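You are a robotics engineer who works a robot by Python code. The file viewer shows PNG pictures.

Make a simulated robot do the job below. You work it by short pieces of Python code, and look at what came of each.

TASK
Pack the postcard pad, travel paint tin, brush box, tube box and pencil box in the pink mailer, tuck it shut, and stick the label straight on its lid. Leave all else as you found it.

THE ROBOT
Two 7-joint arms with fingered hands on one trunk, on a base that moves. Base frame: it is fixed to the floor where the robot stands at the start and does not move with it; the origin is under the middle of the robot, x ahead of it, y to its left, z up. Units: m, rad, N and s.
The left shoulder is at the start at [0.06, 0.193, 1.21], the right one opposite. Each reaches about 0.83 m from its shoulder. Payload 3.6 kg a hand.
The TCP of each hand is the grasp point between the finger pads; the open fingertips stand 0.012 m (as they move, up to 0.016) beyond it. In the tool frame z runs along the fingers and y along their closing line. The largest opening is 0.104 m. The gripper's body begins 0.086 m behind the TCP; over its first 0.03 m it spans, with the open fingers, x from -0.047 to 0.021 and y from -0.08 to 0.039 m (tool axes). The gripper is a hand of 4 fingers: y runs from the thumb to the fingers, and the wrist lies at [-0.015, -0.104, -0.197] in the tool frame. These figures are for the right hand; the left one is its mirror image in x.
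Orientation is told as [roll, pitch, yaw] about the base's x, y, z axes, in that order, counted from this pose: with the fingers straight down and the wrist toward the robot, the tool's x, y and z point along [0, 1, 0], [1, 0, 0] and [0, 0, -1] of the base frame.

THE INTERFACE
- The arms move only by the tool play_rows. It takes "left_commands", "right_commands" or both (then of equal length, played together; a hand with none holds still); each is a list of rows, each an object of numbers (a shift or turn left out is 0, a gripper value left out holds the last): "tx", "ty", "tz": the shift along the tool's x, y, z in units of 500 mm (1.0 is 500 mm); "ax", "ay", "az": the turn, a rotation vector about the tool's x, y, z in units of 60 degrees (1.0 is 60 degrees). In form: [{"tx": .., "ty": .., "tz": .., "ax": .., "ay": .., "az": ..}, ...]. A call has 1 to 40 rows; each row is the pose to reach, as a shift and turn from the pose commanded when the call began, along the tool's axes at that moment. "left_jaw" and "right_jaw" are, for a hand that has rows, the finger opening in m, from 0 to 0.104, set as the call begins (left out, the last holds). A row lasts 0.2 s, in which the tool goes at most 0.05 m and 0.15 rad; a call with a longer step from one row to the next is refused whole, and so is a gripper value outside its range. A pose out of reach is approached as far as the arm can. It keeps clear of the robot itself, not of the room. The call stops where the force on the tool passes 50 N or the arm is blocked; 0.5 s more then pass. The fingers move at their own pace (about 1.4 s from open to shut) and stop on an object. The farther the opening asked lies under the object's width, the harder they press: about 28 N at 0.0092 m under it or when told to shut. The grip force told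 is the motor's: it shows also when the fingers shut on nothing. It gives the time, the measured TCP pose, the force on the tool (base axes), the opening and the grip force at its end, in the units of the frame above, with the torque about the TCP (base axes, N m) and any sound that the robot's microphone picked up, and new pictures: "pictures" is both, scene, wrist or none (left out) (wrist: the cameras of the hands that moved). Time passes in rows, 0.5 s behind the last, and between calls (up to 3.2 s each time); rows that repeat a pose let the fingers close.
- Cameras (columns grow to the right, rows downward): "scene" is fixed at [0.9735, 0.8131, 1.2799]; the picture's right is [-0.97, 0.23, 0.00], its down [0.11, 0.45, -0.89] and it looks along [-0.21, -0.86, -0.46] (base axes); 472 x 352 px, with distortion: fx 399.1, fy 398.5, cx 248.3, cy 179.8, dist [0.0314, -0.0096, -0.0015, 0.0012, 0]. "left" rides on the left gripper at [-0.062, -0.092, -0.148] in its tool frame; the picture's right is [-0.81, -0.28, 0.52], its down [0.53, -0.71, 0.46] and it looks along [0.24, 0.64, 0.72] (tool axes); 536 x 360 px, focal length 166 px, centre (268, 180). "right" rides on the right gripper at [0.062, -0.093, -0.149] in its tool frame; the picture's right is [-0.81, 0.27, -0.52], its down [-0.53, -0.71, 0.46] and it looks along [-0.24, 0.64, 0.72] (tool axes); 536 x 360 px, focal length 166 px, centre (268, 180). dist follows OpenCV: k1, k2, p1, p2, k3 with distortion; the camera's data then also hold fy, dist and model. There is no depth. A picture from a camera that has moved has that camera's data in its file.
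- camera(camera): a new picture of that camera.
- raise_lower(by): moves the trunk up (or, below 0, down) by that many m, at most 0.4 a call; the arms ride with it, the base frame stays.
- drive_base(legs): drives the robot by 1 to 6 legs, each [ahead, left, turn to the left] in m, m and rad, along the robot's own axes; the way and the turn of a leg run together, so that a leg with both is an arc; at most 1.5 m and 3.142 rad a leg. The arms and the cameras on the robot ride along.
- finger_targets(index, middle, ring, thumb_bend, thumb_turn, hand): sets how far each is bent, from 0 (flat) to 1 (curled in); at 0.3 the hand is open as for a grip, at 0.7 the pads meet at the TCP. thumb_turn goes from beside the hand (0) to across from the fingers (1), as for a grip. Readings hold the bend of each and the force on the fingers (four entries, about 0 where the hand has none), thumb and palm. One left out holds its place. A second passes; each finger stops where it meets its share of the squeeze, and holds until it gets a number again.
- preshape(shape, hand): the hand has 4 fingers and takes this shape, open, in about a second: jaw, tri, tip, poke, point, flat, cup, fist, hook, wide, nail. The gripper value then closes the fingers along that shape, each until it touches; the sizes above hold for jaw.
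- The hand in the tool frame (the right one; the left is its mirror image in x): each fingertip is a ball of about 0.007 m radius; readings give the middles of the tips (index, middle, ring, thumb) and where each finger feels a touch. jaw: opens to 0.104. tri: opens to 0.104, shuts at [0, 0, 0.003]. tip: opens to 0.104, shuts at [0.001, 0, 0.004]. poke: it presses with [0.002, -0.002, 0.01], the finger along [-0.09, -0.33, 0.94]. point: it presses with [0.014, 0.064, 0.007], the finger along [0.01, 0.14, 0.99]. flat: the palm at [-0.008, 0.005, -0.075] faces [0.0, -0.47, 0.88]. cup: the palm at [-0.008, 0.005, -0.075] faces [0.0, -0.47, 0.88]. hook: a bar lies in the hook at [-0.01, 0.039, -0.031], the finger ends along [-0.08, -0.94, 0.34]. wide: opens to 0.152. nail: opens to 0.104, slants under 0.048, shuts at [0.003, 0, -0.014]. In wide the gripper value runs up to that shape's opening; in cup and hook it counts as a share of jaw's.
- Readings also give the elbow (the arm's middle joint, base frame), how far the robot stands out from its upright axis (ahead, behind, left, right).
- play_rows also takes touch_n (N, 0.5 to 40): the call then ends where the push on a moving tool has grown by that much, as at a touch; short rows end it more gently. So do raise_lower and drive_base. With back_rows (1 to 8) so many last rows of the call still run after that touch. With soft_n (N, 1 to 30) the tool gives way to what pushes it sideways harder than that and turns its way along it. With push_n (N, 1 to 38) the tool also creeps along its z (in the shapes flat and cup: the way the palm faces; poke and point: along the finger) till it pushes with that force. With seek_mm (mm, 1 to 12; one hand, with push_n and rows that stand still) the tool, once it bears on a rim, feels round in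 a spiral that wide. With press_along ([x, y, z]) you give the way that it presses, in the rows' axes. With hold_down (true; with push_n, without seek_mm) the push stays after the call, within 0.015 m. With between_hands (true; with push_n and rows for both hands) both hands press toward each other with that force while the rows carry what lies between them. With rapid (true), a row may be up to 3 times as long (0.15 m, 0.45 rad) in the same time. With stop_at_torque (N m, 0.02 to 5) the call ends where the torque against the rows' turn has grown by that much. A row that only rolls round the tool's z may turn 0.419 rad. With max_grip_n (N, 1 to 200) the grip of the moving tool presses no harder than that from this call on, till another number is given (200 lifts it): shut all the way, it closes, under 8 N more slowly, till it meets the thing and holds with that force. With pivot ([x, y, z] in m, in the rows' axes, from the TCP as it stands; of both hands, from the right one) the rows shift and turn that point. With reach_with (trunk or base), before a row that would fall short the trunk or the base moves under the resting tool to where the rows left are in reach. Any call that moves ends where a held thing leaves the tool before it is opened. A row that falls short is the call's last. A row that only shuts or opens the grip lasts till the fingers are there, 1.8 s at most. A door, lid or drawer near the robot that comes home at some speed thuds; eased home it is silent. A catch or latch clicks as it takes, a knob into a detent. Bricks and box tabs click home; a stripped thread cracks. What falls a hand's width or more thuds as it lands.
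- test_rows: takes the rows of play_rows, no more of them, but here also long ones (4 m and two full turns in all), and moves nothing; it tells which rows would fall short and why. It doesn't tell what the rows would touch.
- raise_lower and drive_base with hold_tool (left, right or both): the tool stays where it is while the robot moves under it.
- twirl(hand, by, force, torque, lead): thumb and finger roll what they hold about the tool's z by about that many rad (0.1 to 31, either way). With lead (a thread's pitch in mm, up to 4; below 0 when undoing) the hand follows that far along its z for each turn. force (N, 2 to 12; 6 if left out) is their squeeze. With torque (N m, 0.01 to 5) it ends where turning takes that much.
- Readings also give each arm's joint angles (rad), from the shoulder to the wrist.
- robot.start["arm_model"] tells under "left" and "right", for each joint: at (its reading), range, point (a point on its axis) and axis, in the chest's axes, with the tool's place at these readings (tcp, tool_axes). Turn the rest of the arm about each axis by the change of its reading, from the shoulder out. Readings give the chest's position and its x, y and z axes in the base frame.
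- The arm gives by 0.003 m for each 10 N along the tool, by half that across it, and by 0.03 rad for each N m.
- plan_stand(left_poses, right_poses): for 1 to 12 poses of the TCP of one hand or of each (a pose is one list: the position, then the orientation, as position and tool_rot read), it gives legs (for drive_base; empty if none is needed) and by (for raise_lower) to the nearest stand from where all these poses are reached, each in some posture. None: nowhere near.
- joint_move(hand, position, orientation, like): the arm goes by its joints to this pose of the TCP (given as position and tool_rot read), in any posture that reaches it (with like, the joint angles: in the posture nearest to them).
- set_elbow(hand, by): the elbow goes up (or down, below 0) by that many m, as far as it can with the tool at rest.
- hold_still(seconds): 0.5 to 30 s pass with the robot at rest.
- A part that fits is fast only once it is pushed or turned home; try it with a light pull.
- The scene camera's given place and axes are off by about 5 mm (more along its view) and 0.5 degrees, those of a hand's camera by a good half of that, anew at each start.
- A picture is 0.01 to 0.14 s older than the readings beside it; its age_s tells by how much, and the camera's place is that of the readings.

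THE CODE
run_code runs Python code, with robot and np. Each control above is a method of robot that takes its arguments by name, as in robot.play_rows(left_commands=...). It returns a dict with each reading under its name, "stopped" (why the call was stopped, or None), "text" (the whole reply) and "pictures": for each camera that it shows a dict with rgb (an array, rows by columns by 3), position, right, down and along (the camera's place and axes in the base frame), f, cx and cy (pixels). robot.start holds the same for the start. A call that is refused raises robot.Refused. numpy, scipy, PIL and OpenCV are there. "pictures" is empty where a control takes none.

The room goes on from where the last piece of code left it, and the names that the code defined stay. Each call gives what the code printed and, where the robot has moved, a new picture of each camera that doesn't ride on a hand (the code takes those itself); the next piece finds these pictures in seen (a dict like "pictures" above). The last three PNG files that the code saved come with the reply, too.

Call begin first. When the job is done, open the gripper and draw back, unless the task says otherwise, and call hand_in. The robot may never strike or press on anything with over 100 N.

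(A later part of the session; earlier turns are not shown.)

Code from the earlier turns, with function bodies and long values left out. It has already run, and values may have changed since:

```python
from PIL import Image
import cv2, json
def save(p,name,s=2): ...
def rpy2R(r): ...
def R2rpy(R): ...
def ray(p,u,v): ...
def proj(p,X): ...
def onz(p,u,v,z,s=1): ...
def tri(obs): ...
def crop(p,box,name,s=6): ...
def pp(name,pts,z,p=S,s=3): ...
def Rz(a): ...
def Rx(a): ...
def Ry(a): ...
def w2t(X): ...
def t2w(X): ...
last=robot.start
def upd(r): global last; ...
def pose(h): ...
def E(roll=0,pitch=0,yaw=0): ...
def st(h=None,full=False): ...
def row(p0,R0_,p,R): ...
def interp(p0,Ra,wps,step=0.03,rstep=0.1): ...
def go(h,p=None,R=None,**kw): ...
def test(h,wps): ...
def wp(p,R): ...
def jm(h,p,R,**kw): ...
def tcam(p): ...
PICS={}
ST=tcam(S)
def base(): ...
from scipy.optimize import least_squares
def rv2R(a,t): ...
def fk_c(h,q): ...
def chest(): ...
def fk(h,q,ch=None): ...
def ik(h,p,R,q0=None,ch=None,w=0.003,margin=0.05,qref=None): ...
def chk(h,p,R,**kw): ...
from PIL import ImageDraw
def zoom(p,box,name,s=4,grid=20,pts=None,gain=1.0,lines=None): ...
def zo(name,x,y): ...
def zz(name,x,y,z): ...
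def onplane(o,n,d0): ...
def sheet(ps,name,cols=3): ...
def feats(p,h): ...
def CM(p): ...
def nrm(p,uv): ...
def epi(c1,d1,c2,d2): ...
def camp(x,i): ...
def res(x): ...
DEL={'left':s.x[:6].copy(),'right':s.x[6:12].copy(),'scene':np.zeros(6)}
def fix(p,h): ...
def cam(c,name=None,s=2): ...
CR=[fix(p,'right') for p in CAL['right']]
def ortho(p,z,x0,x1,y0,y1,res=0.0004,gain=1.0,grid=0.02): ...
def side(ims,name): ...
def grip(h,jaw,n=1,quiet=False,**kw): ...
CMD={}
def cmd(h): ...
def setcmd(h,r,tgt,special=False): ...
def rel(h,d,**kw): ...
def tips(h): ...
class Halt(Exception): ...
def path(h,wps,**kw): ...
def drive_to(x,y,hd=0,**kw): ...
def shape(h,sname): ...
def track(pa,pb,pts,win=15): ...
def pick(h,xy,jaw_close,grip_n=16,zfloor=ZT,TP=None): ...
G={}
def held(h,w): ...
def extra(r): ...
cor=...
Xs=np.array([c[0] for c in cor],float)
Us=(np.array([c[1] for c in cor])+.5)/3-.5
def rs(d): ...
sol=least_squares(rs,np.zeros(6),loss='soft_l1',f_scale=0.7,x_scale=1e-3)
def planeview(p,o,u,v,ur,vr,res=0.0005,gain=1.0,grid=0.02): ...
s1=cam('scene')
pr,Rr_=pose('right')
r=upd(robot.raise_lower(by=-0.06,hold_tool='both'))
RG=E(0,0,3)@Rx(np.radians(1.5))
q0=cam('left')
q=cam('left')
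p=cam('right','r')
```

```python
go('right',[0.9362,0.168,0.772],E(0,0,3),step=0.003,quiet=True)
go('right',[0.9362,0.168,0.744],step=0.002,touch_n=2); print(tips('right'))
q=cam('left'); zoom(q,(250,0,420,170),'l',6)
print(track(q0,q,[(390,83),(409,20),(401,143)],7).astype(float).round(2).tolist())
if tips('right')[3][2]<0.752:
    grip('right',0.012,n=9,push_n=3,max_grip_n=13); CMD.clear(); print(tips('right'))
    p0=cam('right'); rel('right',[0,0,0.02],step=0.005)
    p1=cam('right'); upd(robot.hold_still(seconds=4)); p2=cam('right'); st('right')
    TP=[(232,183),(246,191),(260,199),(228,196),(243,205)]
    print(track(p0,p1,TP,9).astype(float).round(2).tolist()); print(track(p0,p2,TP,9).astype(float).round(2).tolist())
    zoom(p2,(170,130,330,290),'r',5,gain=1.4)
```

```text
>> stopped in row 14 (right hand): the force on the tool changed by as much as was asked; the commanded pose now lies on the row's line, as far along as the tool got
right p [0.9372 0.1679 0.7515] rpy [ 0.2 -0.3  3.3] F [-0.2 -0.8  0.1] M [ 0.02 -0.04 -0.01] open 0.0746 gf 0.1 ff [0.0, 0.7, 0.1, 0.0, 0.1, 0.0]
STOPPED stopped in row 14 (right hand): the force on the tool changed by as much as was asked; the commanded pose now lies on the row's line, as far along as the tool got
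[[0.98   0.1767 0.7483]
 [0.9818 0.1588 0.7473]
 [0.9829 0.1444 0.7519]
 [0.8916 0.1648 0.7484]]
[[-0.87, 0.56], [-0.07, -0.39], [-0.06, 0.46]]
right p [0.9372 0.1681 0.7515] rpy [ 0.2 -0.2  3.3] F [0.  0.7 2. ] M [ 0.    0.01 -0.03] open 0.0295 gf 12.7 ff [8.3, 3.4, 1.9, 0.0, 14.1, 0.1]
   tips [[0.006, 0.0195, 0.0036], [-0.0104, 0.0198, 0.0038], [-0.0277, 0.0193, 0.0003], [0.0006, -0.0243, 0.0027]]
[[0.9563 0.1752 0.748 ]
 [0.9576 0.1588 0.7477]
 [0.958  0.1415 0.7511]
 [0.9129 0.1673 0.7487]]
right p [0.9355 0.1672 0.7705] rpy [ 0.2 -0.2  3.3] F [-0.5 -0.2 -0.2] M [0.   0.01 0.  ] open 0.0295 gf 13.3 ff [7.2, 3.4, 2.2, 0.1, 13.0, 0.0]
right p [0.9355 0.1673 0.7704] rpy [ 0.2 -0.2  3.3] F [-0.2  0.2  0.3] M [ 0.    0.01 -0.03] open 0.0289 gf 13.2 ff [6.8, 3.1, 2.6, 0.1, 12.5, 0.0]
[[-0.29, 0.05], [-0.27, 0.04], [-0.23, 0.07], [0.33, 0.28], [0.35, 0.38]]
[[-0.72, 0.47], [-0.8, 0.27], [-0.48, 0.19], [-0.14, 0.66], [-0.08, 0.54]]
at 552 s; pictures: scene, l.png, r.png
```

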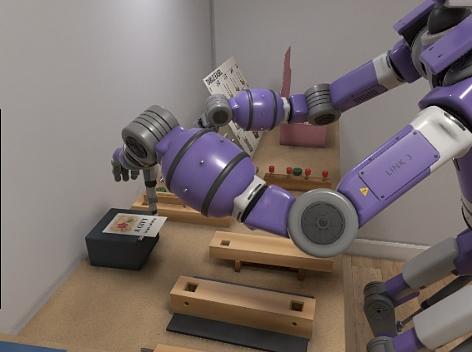

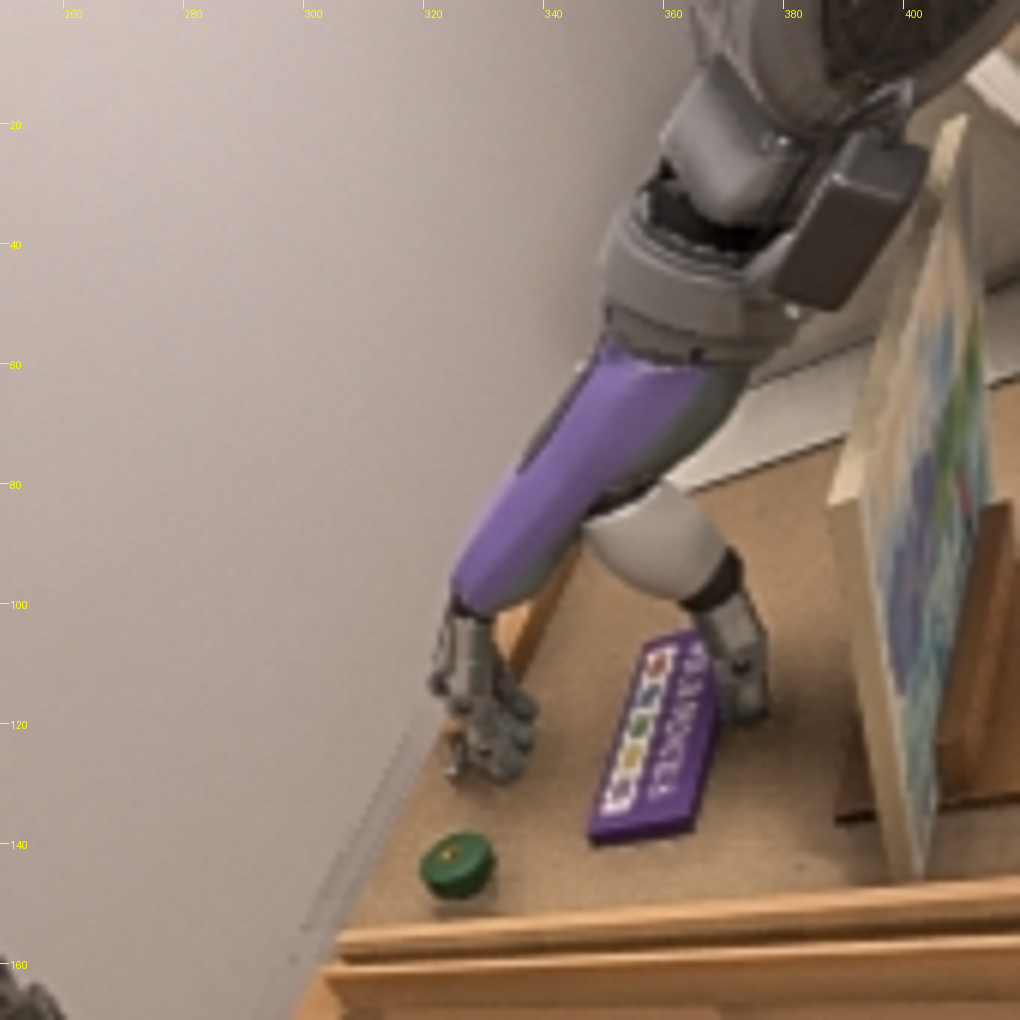

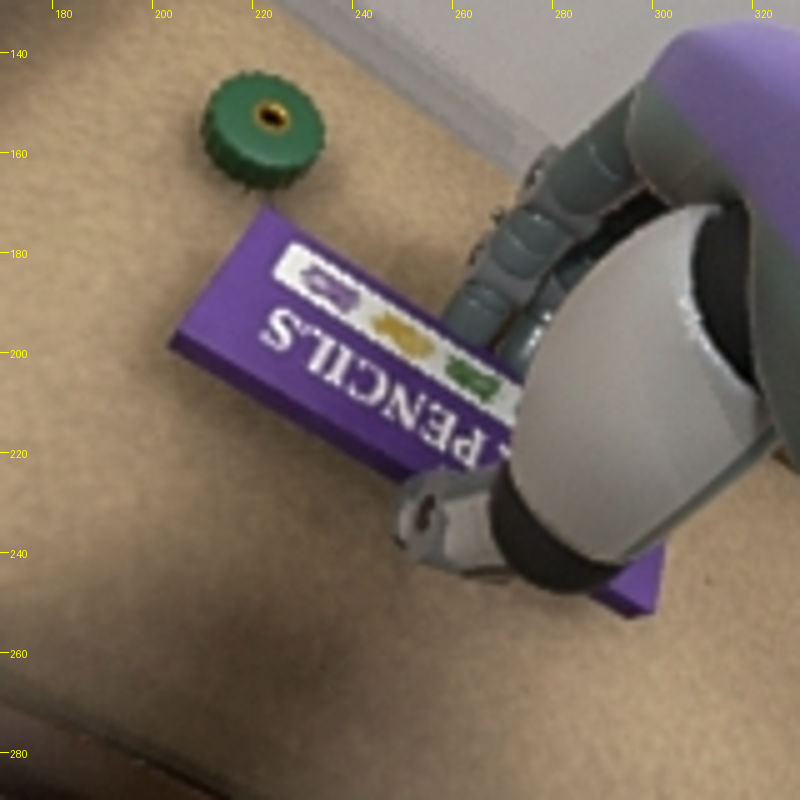

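```python
TP=[(235,187),(249,196),(263,205),(232,201),(245,209),(258,216)]
for i in range(3):
    path('right',[([0.937,0.160,0.785],E(0,0,8)),([0.936,0.168,0.772],E(0,0,3))],step=0.006,rstep=0.03,quiet=True,hold=3)
    p3=cam('right'); print(last['clock'],track(p2,p3,TP,9).astype(float).round(2).tolist(),last['right_opening'],last['right_finger forces'])
q=cam('left'); zoom(q,(300,80,400,160),'l',10)
```

```text
553.5 [[-0.75, 0.18], [-0.68, -0.07], [-0.37, -0.07], [-0.56, 0.25], [-0.48, 0.23], [-0.37, 0.06]] 0.0287 [6.9, 3.3, 1.6, 0.0, 12.2, 0.0]
555.4 [[-0.26, 0.61], [0.46, 0.66], [0.08, 0.08], [-0.44, 0.56], [-0.36, 0.39], [-0.1, 0.09]] 0.0291 [7.4, 3.7, 1.4, 0.1, 12.4, 0.0]
557.3 [[-0.76, -0.06], [-0.77, -0.28], [-0.46, -0.26], [-0.56, 0.06], [-0.48, -0.03], [-0.36, -0.15]] 0.0287 [7.8, 3.4, 1.0, 0.0, 12.1, 0.0]
at 557 s; pictures: scene, l.png
```

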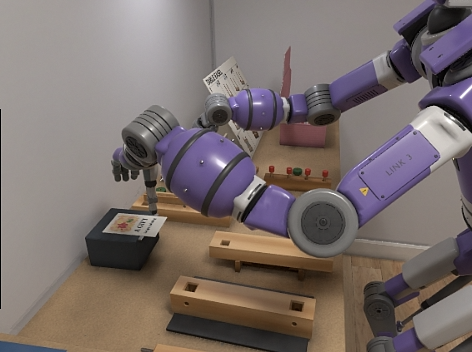

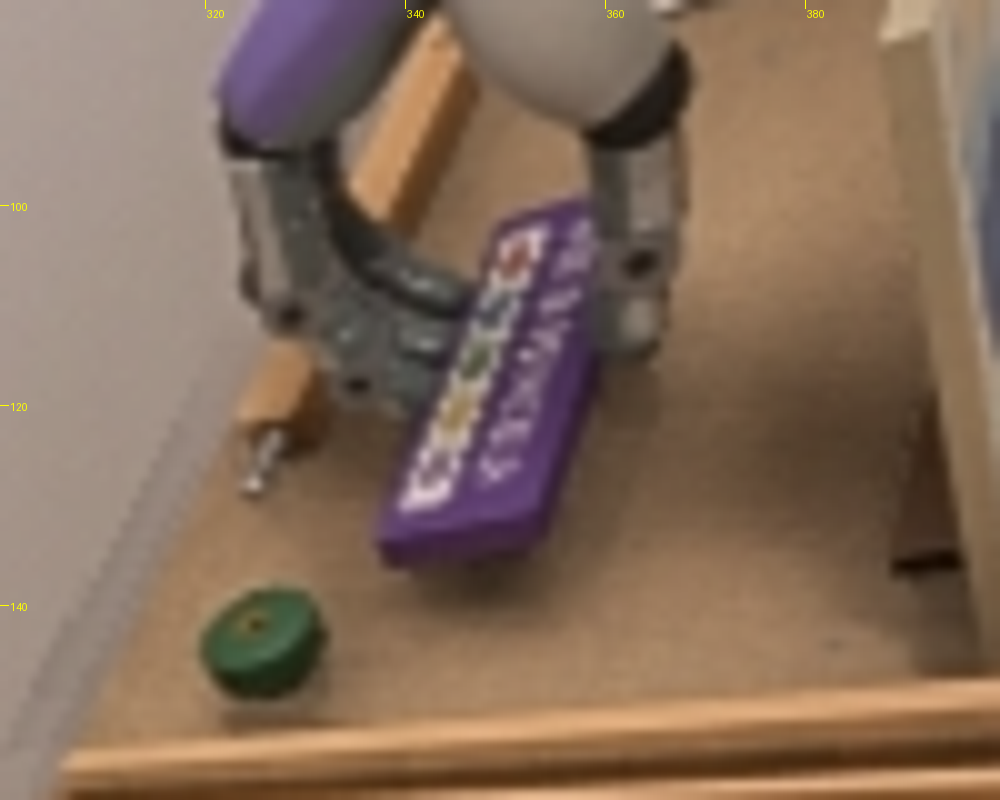

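```python
path('right',[([0.937,0.168,0.915],E(0,0,2)),([0.76,0.19,0.915],E(0,0,0)),([0.725,0.20,0.86],None)],step=0.02,rstep=0.04,quiet=True); held('right',0.034)
p3=cam('right'); print(track(p2,p3,TP,7).astype(float).round(2).tolist())
go('left',[0.73,0.57,0.95],E(0,-10,-8),quiet=True,step=0.04,rstep=0.14)
r=upd(robot.raise_lower(by=0.06,hold_tool='both')); extra(r); CMD.clear(); held('right',0.034)
drive_to(0.11,0.03,0); held('right',0.034)
path('right',[([0.60,-0.13,0.86],E(0,0,0)),([0.61,-0.325,0.855],None),([0.632,-0.325,0.845],None)],step=0.02,rstep=0.04,quiet=True); print(last['stands out'])
r=go('right',[0.632,-0.325,0.818],step=0.008,touch_n=3)
if not r['stopped']:
    go('right',[0.632,-0.325,0.797],step=0.002,touch_n=2); print(tips('right'))
p=cam('right','r'); side([ortho(p,0.802,0.50,0.74,-0.48,-0.16,gain=1.4)],'o1')
```

```text
[[0.03, 0.29], [0.12, 0.21], [-0.11, -0.08], [-0.61, 0.11], [-0.53, -0.08], [-0.4, -0.2]]
left p [0.5946 0.2698 0.9516] rpy [  0.1 -10.1  -7.9] F [ 0.6 -0.8  0.5] M [0.04 0.01 0.01] open 0.1025 gf 0.1 ff [0.0, 0.1, 0.1, 0.1, 0.0, 0.0]
   q [0.609, 0.794, -0.138, 2.26, 0.599, -1.363, 0.457] elbow [0.247 0.442 0.995] tips [[-0.0065, 0.0569, 0.0032], [0.011, 0.0582, 0.0045], [0.0266, 0.059, 0.0004], [0.0004, -0.0598, 0.0021]] bend [0.31, 0.3, 0.3, 0.3, 0.97]
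right p [ 0.5848 -0.0994  0.8601] rpy [-0.2 -0.1 -0.3] F [-1.1 -0.6  0. ] M [-0.03 -0.    0.04] open 0.0292 gf 13.1 ff [7.6, 3.5, 1.4, 0.0, 12.5, 0.0]
   q [0.934, 0.67, -0.827, 2.108, 0.318, -1.499, 0.953] elbow [ 0.314 -0.34   0.992] tips [[0.0059, 0.0197, 0.0035], [-0.0116, 0.021, 0.0042], [-0.0269, 0.019, 0.0], [0.0001, -0.0244, 0.0028]] bend [0.6, 0.6, 0.61, 0.57, 1.0]
base [0.1124 0.0289] 0.034702147913848215 trunk [-0.439, 0.097] chest [0.1543 0.0302 1.2166] out [0.556, 0.26, 0.49, 0.445]
[0.58, 0.26, 0.49, 0.537]
right p [ 0.6328 -0.3255  0.8182] rpy [-0.1 -0.1 -0.3] F [ 0.5  0.8 -1.4] M [ 0.04 -0.01  0.01] open 0.0291 gf 12.9 ff [7.6, 3.1, 1.7, 0.0, 12.2, 0.1]
  >> stopped in row 10 (right hand): the force on the tool changed by as much as was asked; the commanded pose now lies on the row's line, as far along as the tool got
right p [ 0.6317 -0.3238  0.8025] rpy [-0.2 -0.1 -0.3] F [0.2 0.8 0.2] M [ 0.01 -0.03 -0.01] open 0.0293 gf 13.3 ff [7.9, 3.1, 1.8, 0.0, 12.3, 0.0]
STOPPED stopped in row 10 (right hand): the force on the tool changed by as much as was asked; the commanded pose now lies on the row's line, as far along as the tool got
[[ 0.6514 -0.318   0.799 ]
 [ 0.6513 -0.3349  0.7993]
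 [ 0.6504 -0.3506  0.8019]
 [ 0.6073 -0.3236  0.7997]]
at 576 s; pictures: scene, r.png, o1.png
```

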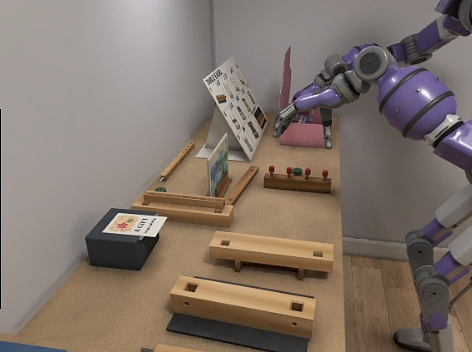

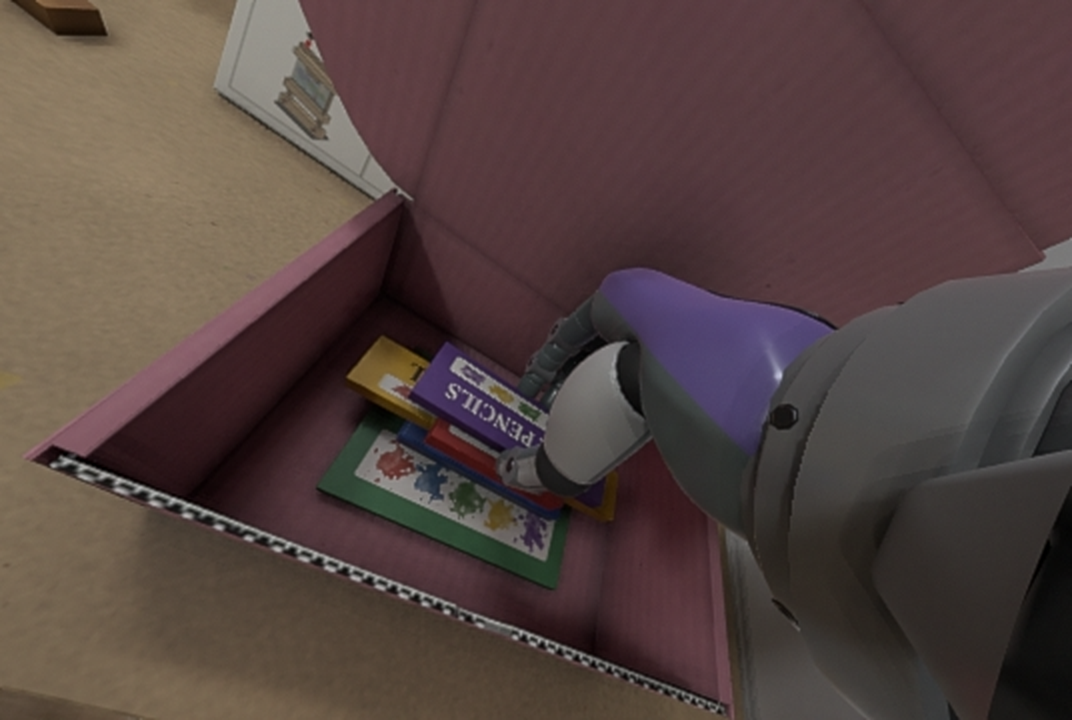

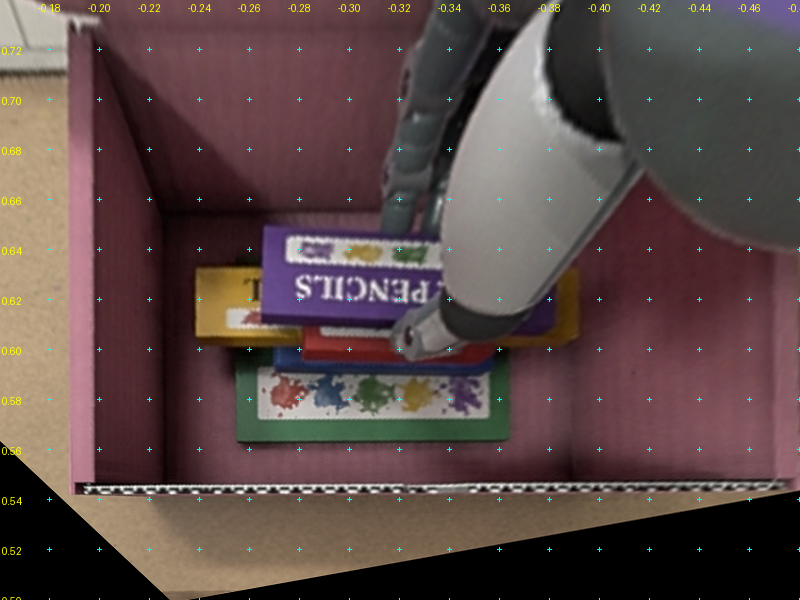

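```python
grip('right',0.05,n=3,quiet=True)
go('right',[0.631,-0.325,0.88],step=0.01,touch_n=3,quiet=True)
path('right',[([0.58,-0.33,0.93],E(0,0,0)),([0.50,-0.38,0.98],E(0,-12,-20))],quiet=True); st('right',True)
SC=fix(ST,'scene')
for uv in [(1031,765),(1260,790)]: print('skirting foot',onz(SC,*uv,0,3))
for uv in [(1031,712),(1260,735)]: print('skirting top',onplane((SC,uv[0]/3,uv[1]/3,1),[0,1,0],-0.57))
print('bench corner',onz(SC,1018,351,0.74,3))
print('wall corner',tri([(SC,632,5,3),(SC,632,5,3),(CR[1],655,3,2)]) if False else '')
for uv in [(633,20),(640,200)]: print('corner line',onplane((SC,uv[0]/3,uv[1]/3,1),[1,0,0],1.04))
for uv in [(655,3),(512,222)]: print('corner line r2',onplane((CR[1],uv[0]/2,uv[1]/2,1),[1,0,0],1.04))
p=cam('right','r')
```

```text
right p [ 0.5018 -0.3809  0.9806] rpy [  0.4 -11.8 -20. ] F [-0.2 -0.4  0.9] M [-0.   -0.01 -0.03] open 0.05 gf 0.0 ff [0.0, 0.0, 0.1, 0.1, 0.0, 0.1]
   q [0.831, 1.983, -0.888, 2.405, 0.405, -0.745, 1.702] elbow [ 0.147 -0.458  1.313] tips [[0.006, 0.0316, 0.0034], [-0.0113, 0.0323, 0.0037], [-0.0266, 0.033, -0.0002], [-0.0003, -0.0336, 0.003]] bend [0.51, 0.51, 0.51, 0.51, 1.0]
base [0.1123 0.0287] 0.034702147913848215 trunk [-0.439, 0.097] chest [0.1548 0.0295 1.217 ] out [0.556, 0.26, 0.49, 0.56]
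skirting foot [ 0.3931 -0.5772  0.    ]
skirting foot [ 0.0211 -0.5855  0.    ]
skirting top [ 0.4034 -0.57    0.1125]
skirting top [ 0.0438 -0.57    0.1185]
bench corner [ 0.4908 -0.5674  0.74  ]
wall corner 
corner line [ 1.04   -0.5356  1.1727]
corner line [ 1.04   -0.5353  0.938 ]
corner line r2 [ 1.04   -0.596   1.2391]
corner line r2 [ 1.04   -0.5871  0.8396]
at 583 s; pictures: scene, r.png
```

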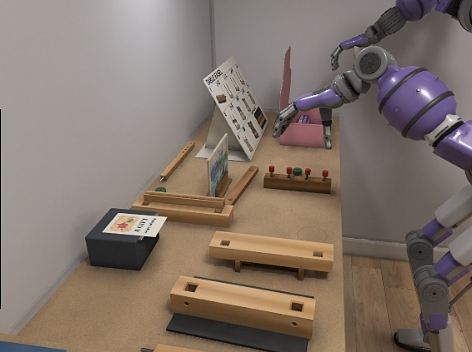

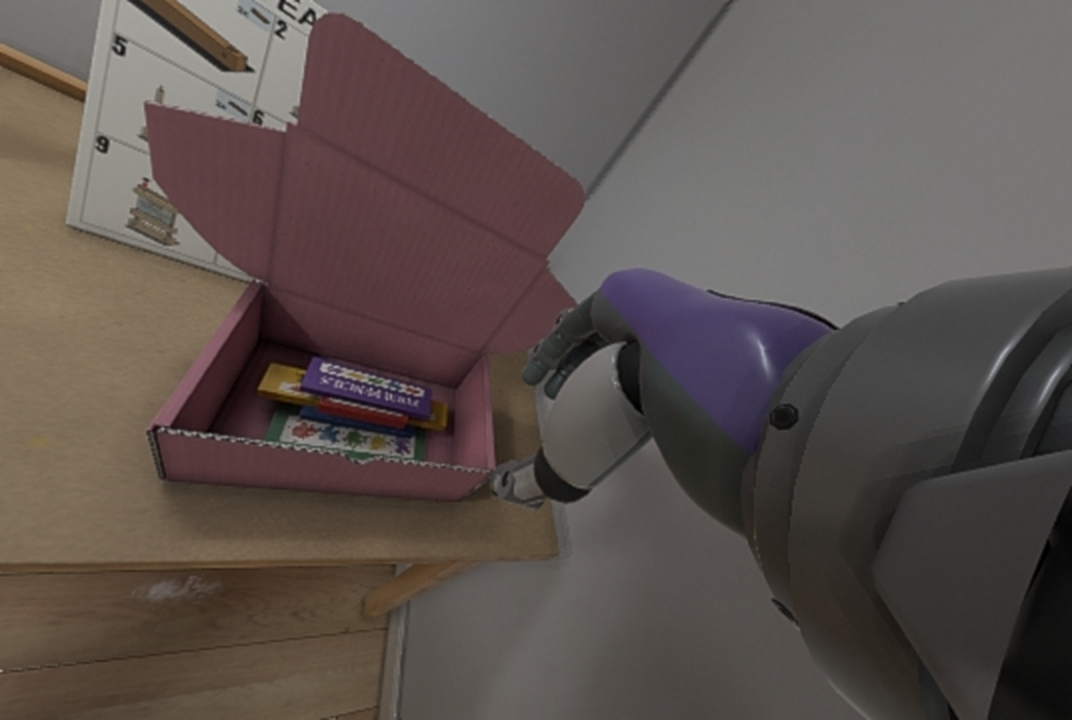

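```python
CL_=np.array([0.7025,-0.2105]); CR_=np.array([0.7035,-0.4395])
def wingpt(side_,phi,w=0.052,z=0.905,o=0.0085):
    f=np.radians(phi); sg=1 if side_=='left' else -1; c=CL_ if side_=='left' else CR_
    return np.r_[c+w*np.array([-np.sin(f),sg*np.cos(f)])+o*np.array([np.cos(f),sg*np.sin(f)]),z]
go('left',[0.60,0.05,1.0],E(0,-8,-15),jaw=0.062,quiet=True)
ti=np.array(last['left_fingertips'][0]); print(ti)
RW=E(0,0,-18); off=RW@ti
q=None
for ph in [0,45,90,125]: q=chk('left',wingpt('left',ph)-off,RW,q0=q)
up=wingpt('left',0)+[0.012,0.0,0.075]-off
test('left',[(up,RW),(wingpt('left',0)+[0.012,0,0]-off,RW)]+[(wingpt('left',ph)-off,RW) for ph in (45,90,125)])
```

```text
[-0.0064  0.0384  0.004 ]
left [ 0.676 -0.141  0.909] [  0.   0. -18.] q [ 1.3  -0.23 -0.87  1.21  0.16 -1.4   0.63] err 0.000 0.000 elbow [0.414 0.129 1.03 ]
left [ 0.637 -0.15   0.909] [  0.   0. -18.] q [ 1.23 -0.22 -0.92  1.36  0.12 -1.5   0.69] err 0.000 0.000 elbow [0.4   0.13  1.012]
left [ 0.616 -0.184  0.909] [  0.   0. -18.] q [ 1.22 -0.3  -0.96  1.31  0.07 -1.51  0.74] err 0.000 0.000 elbow [0.392 0.106 1.017]
left [ 0.62  -0.215  0.909] [  0.   0. -18.] q [ 1.36 -0.35 -1.09  1.14  0.2  -1.43  0.86] err 0.000 0.000 elbow [0.409 0.09  1.05 ]
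every row is in reach
left fingertips at the last pose, as now bent (base frame): [[0.497, -0.485, 0.905], [0.508, -0.473, 0.905], [0.52, -0.462, 0.909], [0.444, -0.429, 0.906]]
at 586 s; pictures: scene
```

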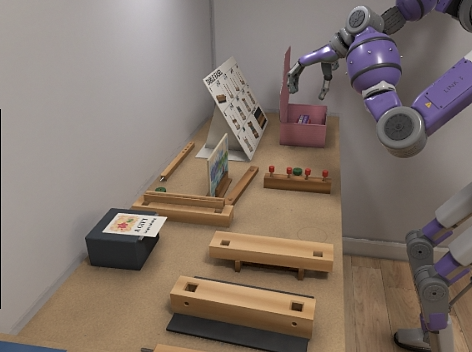

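```python
go('left',up+[0,0.04,0],RW,quiet=True)
go('left',wingpt('left',0)+[0.012,0.04,0.0]-off,RW,step=0.015,quiet=True,touch_n=3)
go('left',wingpt('left',0)+[0.012,0,0]-off,RW,step=0.008,touch_n=2); print(tips('left'))
p=cam('right','r0')
path('left',[(wingpt('left',ph)-off,RW) for ph in (0,15,30,45)],step=0.004,touch_n=4); print(tips('left')[0])
p=cam('right','r'); q=cam('left','l')
```

```text
left p [ 0.6881 -0.1391  0.9103] rpy [ -0.1   0.3 -18.1] F [ 0.7 -0.3 -0.2] M [-0.01  0.02  0.02] open 0.0612 gf 0.1 ff [0.0, 0.1, 0.0, 0.1, 0.1, 0.0]
[[ 0.7226 -0.1571  0.9061]
 [ 0.7274 -0.1402  0.9066]
 [ 0.7334 -0.1254  0.9101]
 [ 0.6517 -0.1264  0.907 ]]
left p [ 0.636  -0.151   0.9101] rpy [ -0.3   0.1 -17.8] F [0.4 0.5 0.6] M [ 0.02 -0.    0.03] open 0.0612 gf 0.0 ff [1.0, 0.1, 0.0, 0.1, 0.0, 0.0]
[ 0.6705 -0.1688  0.9061]
at 597 s; pictures: scene, r0.png, r.png, l.png
```

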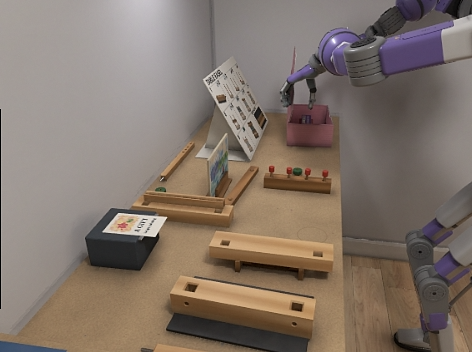

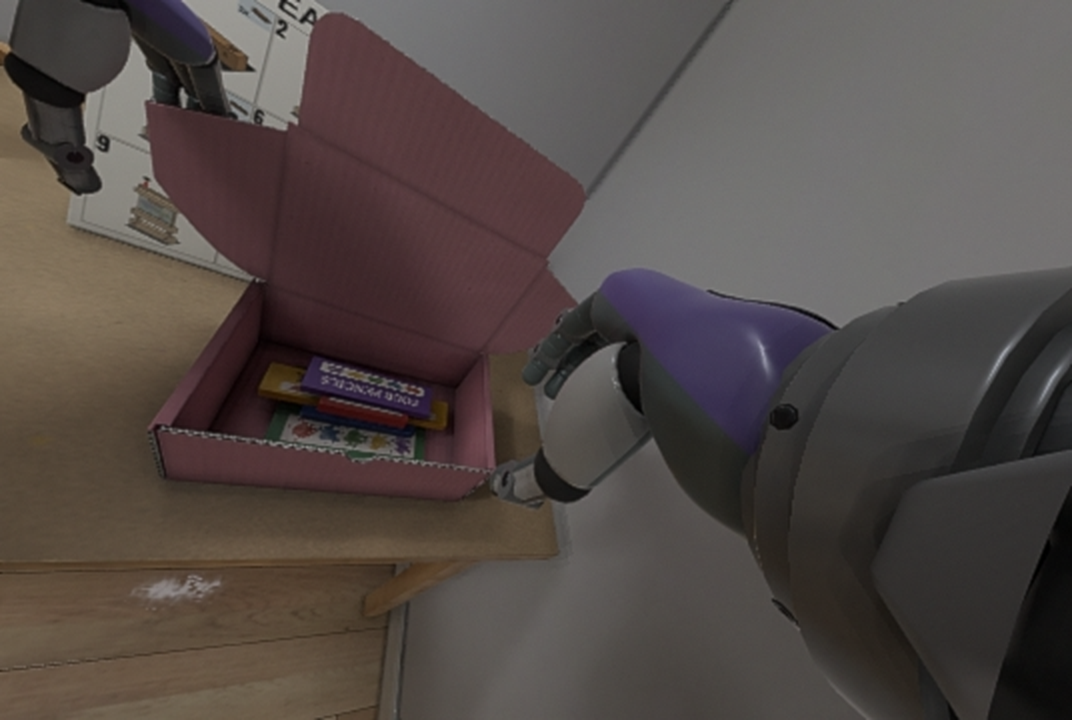

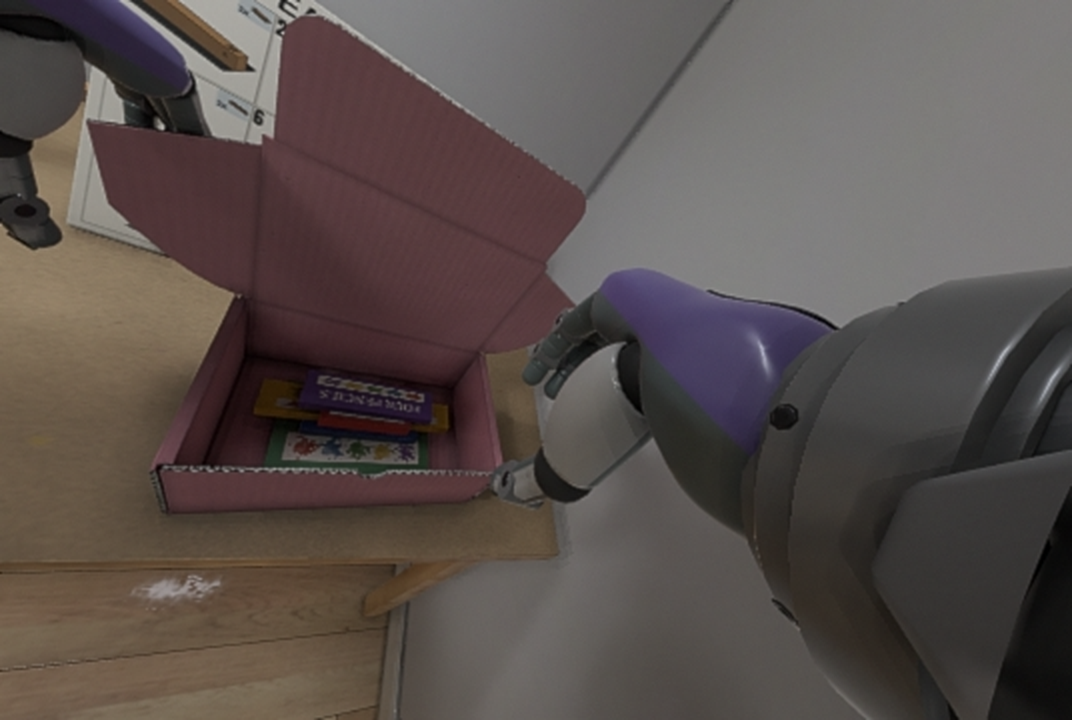

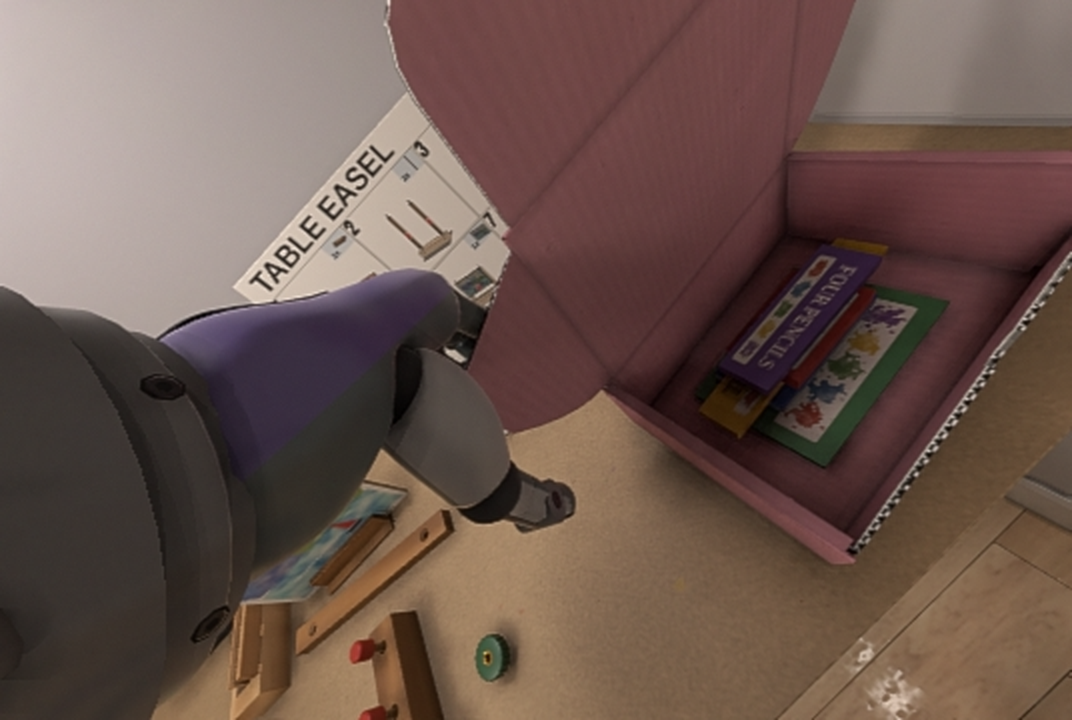

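```python
HZ=0.8235; LL=0.1545; HW=0.1145; FL_=0.077
def model(x):
    bx,by,yaw,th,wl,wr,fl=x; Rb=Rz(np.radians(yaw)); o=np.array([bx,by,0.])
    B=lambda a,b,z: o+Rb@np.array([a,b,z])
    t=np.radians(th); es=np.array([-np.cos(t),0,np.sin(t)]); en=np.array([-np.sin(t),0,-np.cos(t)]); ey=np.array([0,1.,0]); H=np.array([0,0,HZ])
    W=lambda v: o+Rb@v
    Ld=lambda s_,y_,n_=0: W(H+s_*es+y_*ey+n_*en)
    def Wg(sg,ph,s_,w_): f=np.radians(ph); return Ld(s_,sg*(HW+w_*np.cos(f)),w_*np.sin(f))
    def Fp(y_,w_,n_=0): f=np.radians(fl); return Ld(LL+w_*np.cos(f)-n_*np.sin(f),y_,w_*np.sin(f)+n_*np.cos(f))
    K={}
    for n,sg in (('L',1),('R',-1)):
        ph=wl if sg>0 else wr
        K['F%stop'%n]=B(-0.159,sg*0.125,0.823);K['F%sbot'%n]=B(-0.159,sg*0.125,0.74);K['B%stop'%n]=B(0.001,sg*0.125,0.823);K['B%sbot'%n]=B(0.001,sg*0.125,0.74)
        K['h'+n]=Ld(0,sg*HW);K['lid'+n]=Ld(LL,sg*HW);K['root'+n]=Ld(0.146,sg*HW)
        K['tip'+n]=Wg(sg,ph,0.119,0.0735);K['tip2'+n]=Wg(sg,ph,0.068,0.0735)
        K['fl'+n]=Fp(sg*0.104,0.071)
    K['notch']=B(-0.158,0,0.812)
    Ls=[[K['FLtop'],K['FRtop'],K['BRtop'],K['BLtop'],K['FLtop'],K['FLbot'],K['FRbot'],K['FRtop']],[K['FLbot'],K['BLbot'],K['BLtop']],[K['hL'],K['lidL'],K['lidR'],K['hR']]]
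    for sg,ph in ((1,wl),(-1,wr)): Ls.append([Wg(sg,ph,*a) for a in [(0.146,0),(0.119,0.0735),(0.068,0.0735),(0.040,0.056),(0.021,0.036),(0.009,0.017),(0.003,0)]])
    Ls.append([Fp(*a) for a in [(0.11,0),(0.11,0.057),(0.104,0.071),(0.09,0.077),(-0.09,0.077),(-0.104,0.071),(-0.11,0.057),(-0.11,0)]])
    return dict(K=K,lines=Ls,B=B,Ld=Ld,Wg=Wg,Fp=Fp,Rb=Rb,es=Rb@es,en=Rb@en,ey=Rb@ey)
MX=np.array([0.703,-0.325,0.3,90,0,0,0.])
def fit(obs,free=(0,1,2,3,4,5,6),x0=None):
    global MX
    x0=MX.copy() if x0 is None else np.array(x0,float); free=list(free); sc=np.array([.02,.02,10,40,60,60,60])
    def f(v):
        x=x0.copy(); x[free]=v; K=model(x)['K']; out=[]
        for n,p,u,v_,s_ in obs: out+=list(proj(p,K[n])[0]-((np.array([u,v_])+.5)/s_-.5))
        return np.r_[out,0.3*((x-x0)/sc)[free]]
    r=least_squares(f,x0[free],x_scale=sc[free],loss='soft_l1',f_scale=1.0); MX=x0.copy(); MX[free]=r.x
    e=f(r.x)[:2*len(obs)].reshape(-1,2); print('MX',MX.round(4).tolist(),'res',{o[0]:round(float(np.linalg.norm(k)),1) for o,k in zip(obs,e)})
def over(p,name,s=2,gain=1.3,box=None):
    h,w=p['rgb'].shape[:2]; zoom(p,box or (0,0,w,h),name,s,grid=0,gain=gain,lines=model(MX)['lines'])
p0=PICS['r0']
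fit([('FLtop',p0,148,432,2),('FLbot',p0,162,478,2),('tipL',p0,145,102,2),('tip2L',p0,152,177,2),('lidL',p0,289,124,2),('hL',p0,268,284,2),('notch',p0,361,463,2),('lidR',p0,546,257,2),('flL',p0,320,17,2),('flR',p0,582,186,2),('hR',p0,482,352,2)],free=(0,1,2,3,4,6))
MX0=MX.copy(); over(p0,'a')
fit([('FLtop',p,150,470,2),('FLbot',p,164,513,2),('tipL',p,87,121,2),('tip2L',p,109,204,2),('lidL',p,263,137,2),('hL',p,246,296,2),('notch',p,371,478,2),('lidR',p,546,262,2),('flL',p,295,20,2),('flR',p,584,196,2),('hR',p,480,350,2),
 ('lidL',q,504,238,2),('hL',q,616,385,2),('FLtop',q,850,565,2),('hR',q,787,155,2),('tip2L',q,507,432,2)],free=(0,1,2,3,4,6))
over(p,'b'); over(q,'c',gain=1.1)
```

```text
MX [0.7038, -0.3229, 0.7828, 93.533, 0.9097, 0.0, 0.2877] res {'FLtop': 0.8, 'FLbot': 1.7, 'tipL': 0.6, 'tip2L': 0.3, 'lidL': 3.0, 'hL': 1.4, 'notch': 1.4, 'lidR': 0.9, 'flL': 5.1, 'flR': 1.9, 'hR': 0.6}
MX [0.6893, -0.3197, 5.9625, 86.6635, 3.1011, 0.0, -8.8753] res {'FLtop': 2.7, 'FLbot': 1.5, 'tipL': 1.5, 'tip2L': 0.8, 'lidL': 2.5, 'hL': 4.3, 'notch': 0.7, 'lidR': 3.4, 'flL': 5.4, 'flR': 0.9, 'hR': 2.4}
at 597 s; pictures: a.png, b.png, c.png
```

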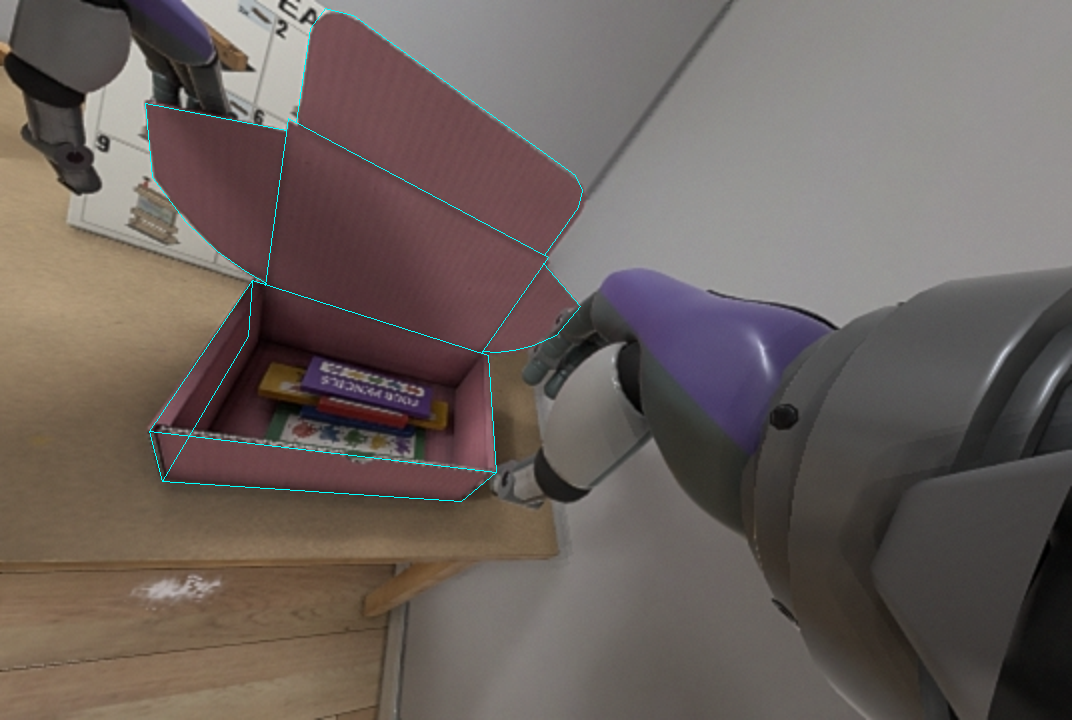

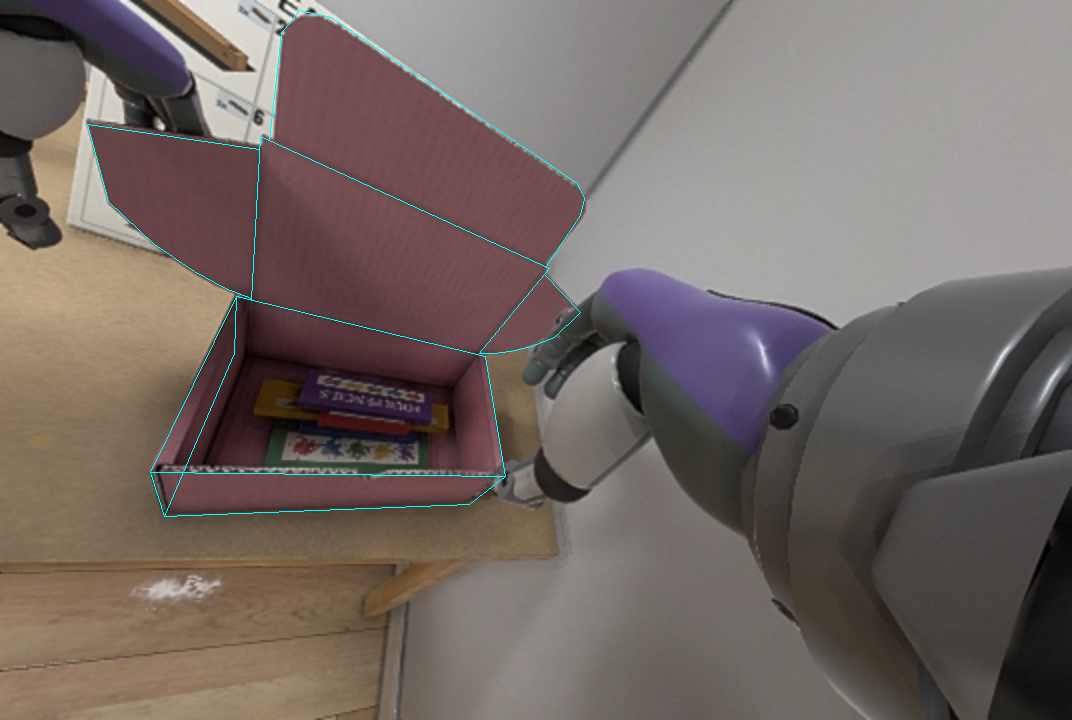

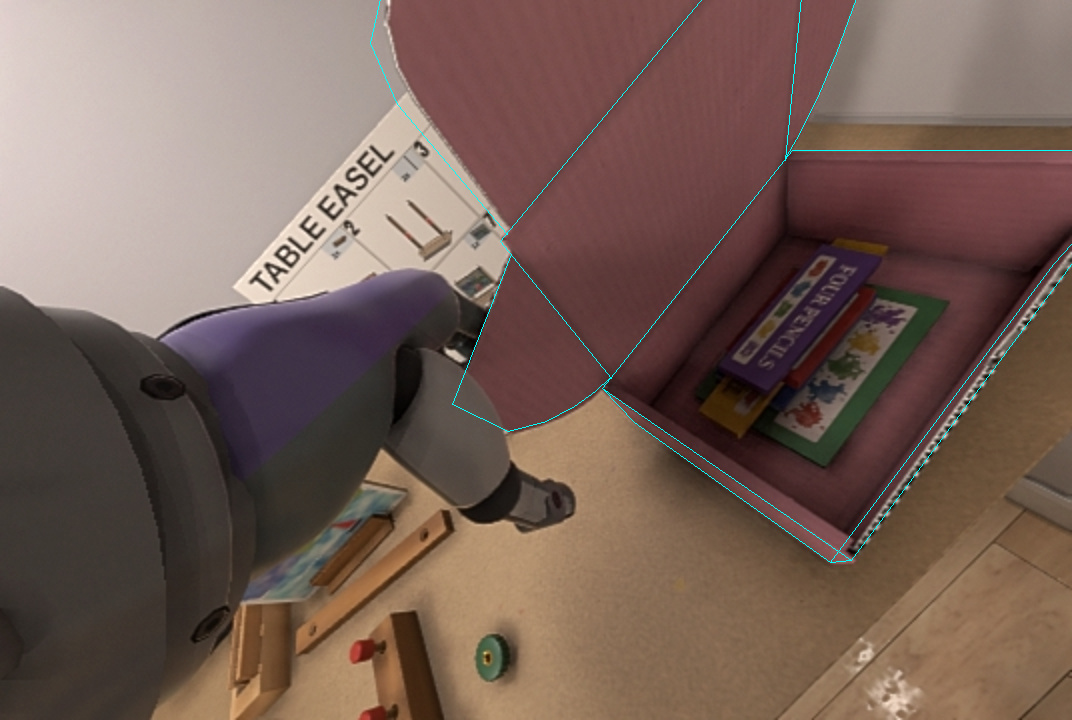

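```python
go('left',wingpt('left',0)+[0.012,0.01,0]-off,RW,step=0.008,quiet=True)
m=model(MX); yw=MX[2]
g=m['B'](-0.1575,-0.035,0.79); print(g)
go('right',g+[0.0,0,0.10],E(0,0,yw),jaw=0.04,quiet=True)
go('right',g+[0.0,0,0.055],step=0.012); st('right',True)
p=cam('right','r'); side([ortho(p,0.823,0.48,0.72,-0.48,-0.16,gain=1.4)],'o1'); over(p,'a')
```

```text
[ 0.5363 -0.3708  0.79  ]
right p [ 0.5367 -0.3729  0.8436] rpy [ 0.1 -0.1  6.2] F [ 0.1 -0.3  0.2] M [0.04 0.03 0.  ] open 0.0404 gf 0.0 ff [0.0, 0.1, 0.1, 0.1, 0.1, 0.1]
right p [ 0.5367 -0.3729  0.8436] rpy [ 0.1 -0.1  6.2] F [ 0.1 -0.3  0.2] M [0.04 0.03 0.  ] open 0.0404 gf 0.0 ff [0.0, 0.1, 0.1, 0.1, 0.1, 0.1]
   q [0.12, 1.524, -0.223, 1.929, 0.939, -0.504, 0.585] elbow [ 0.189 -0.474  1.183] tips [[0.0057, 0.0262, 0.0033], [-0.0109, 0.027, 0.004], [-0.027, 0.0281, -0.0006], [0.0001, -0.0276, 0.0031]] bend [0.55, 0.55, 0.55, 0.54, 1.0]
base [0.1123 0.0287] 0.034702147913848215 trunk [-0.439, 0.097] chest [0.1539 0.0297 1.2168] out [0.65, 0.26, 0.26, 0.57]
at 601 s; pictures: scene, r.png, o1.png, a.png
```

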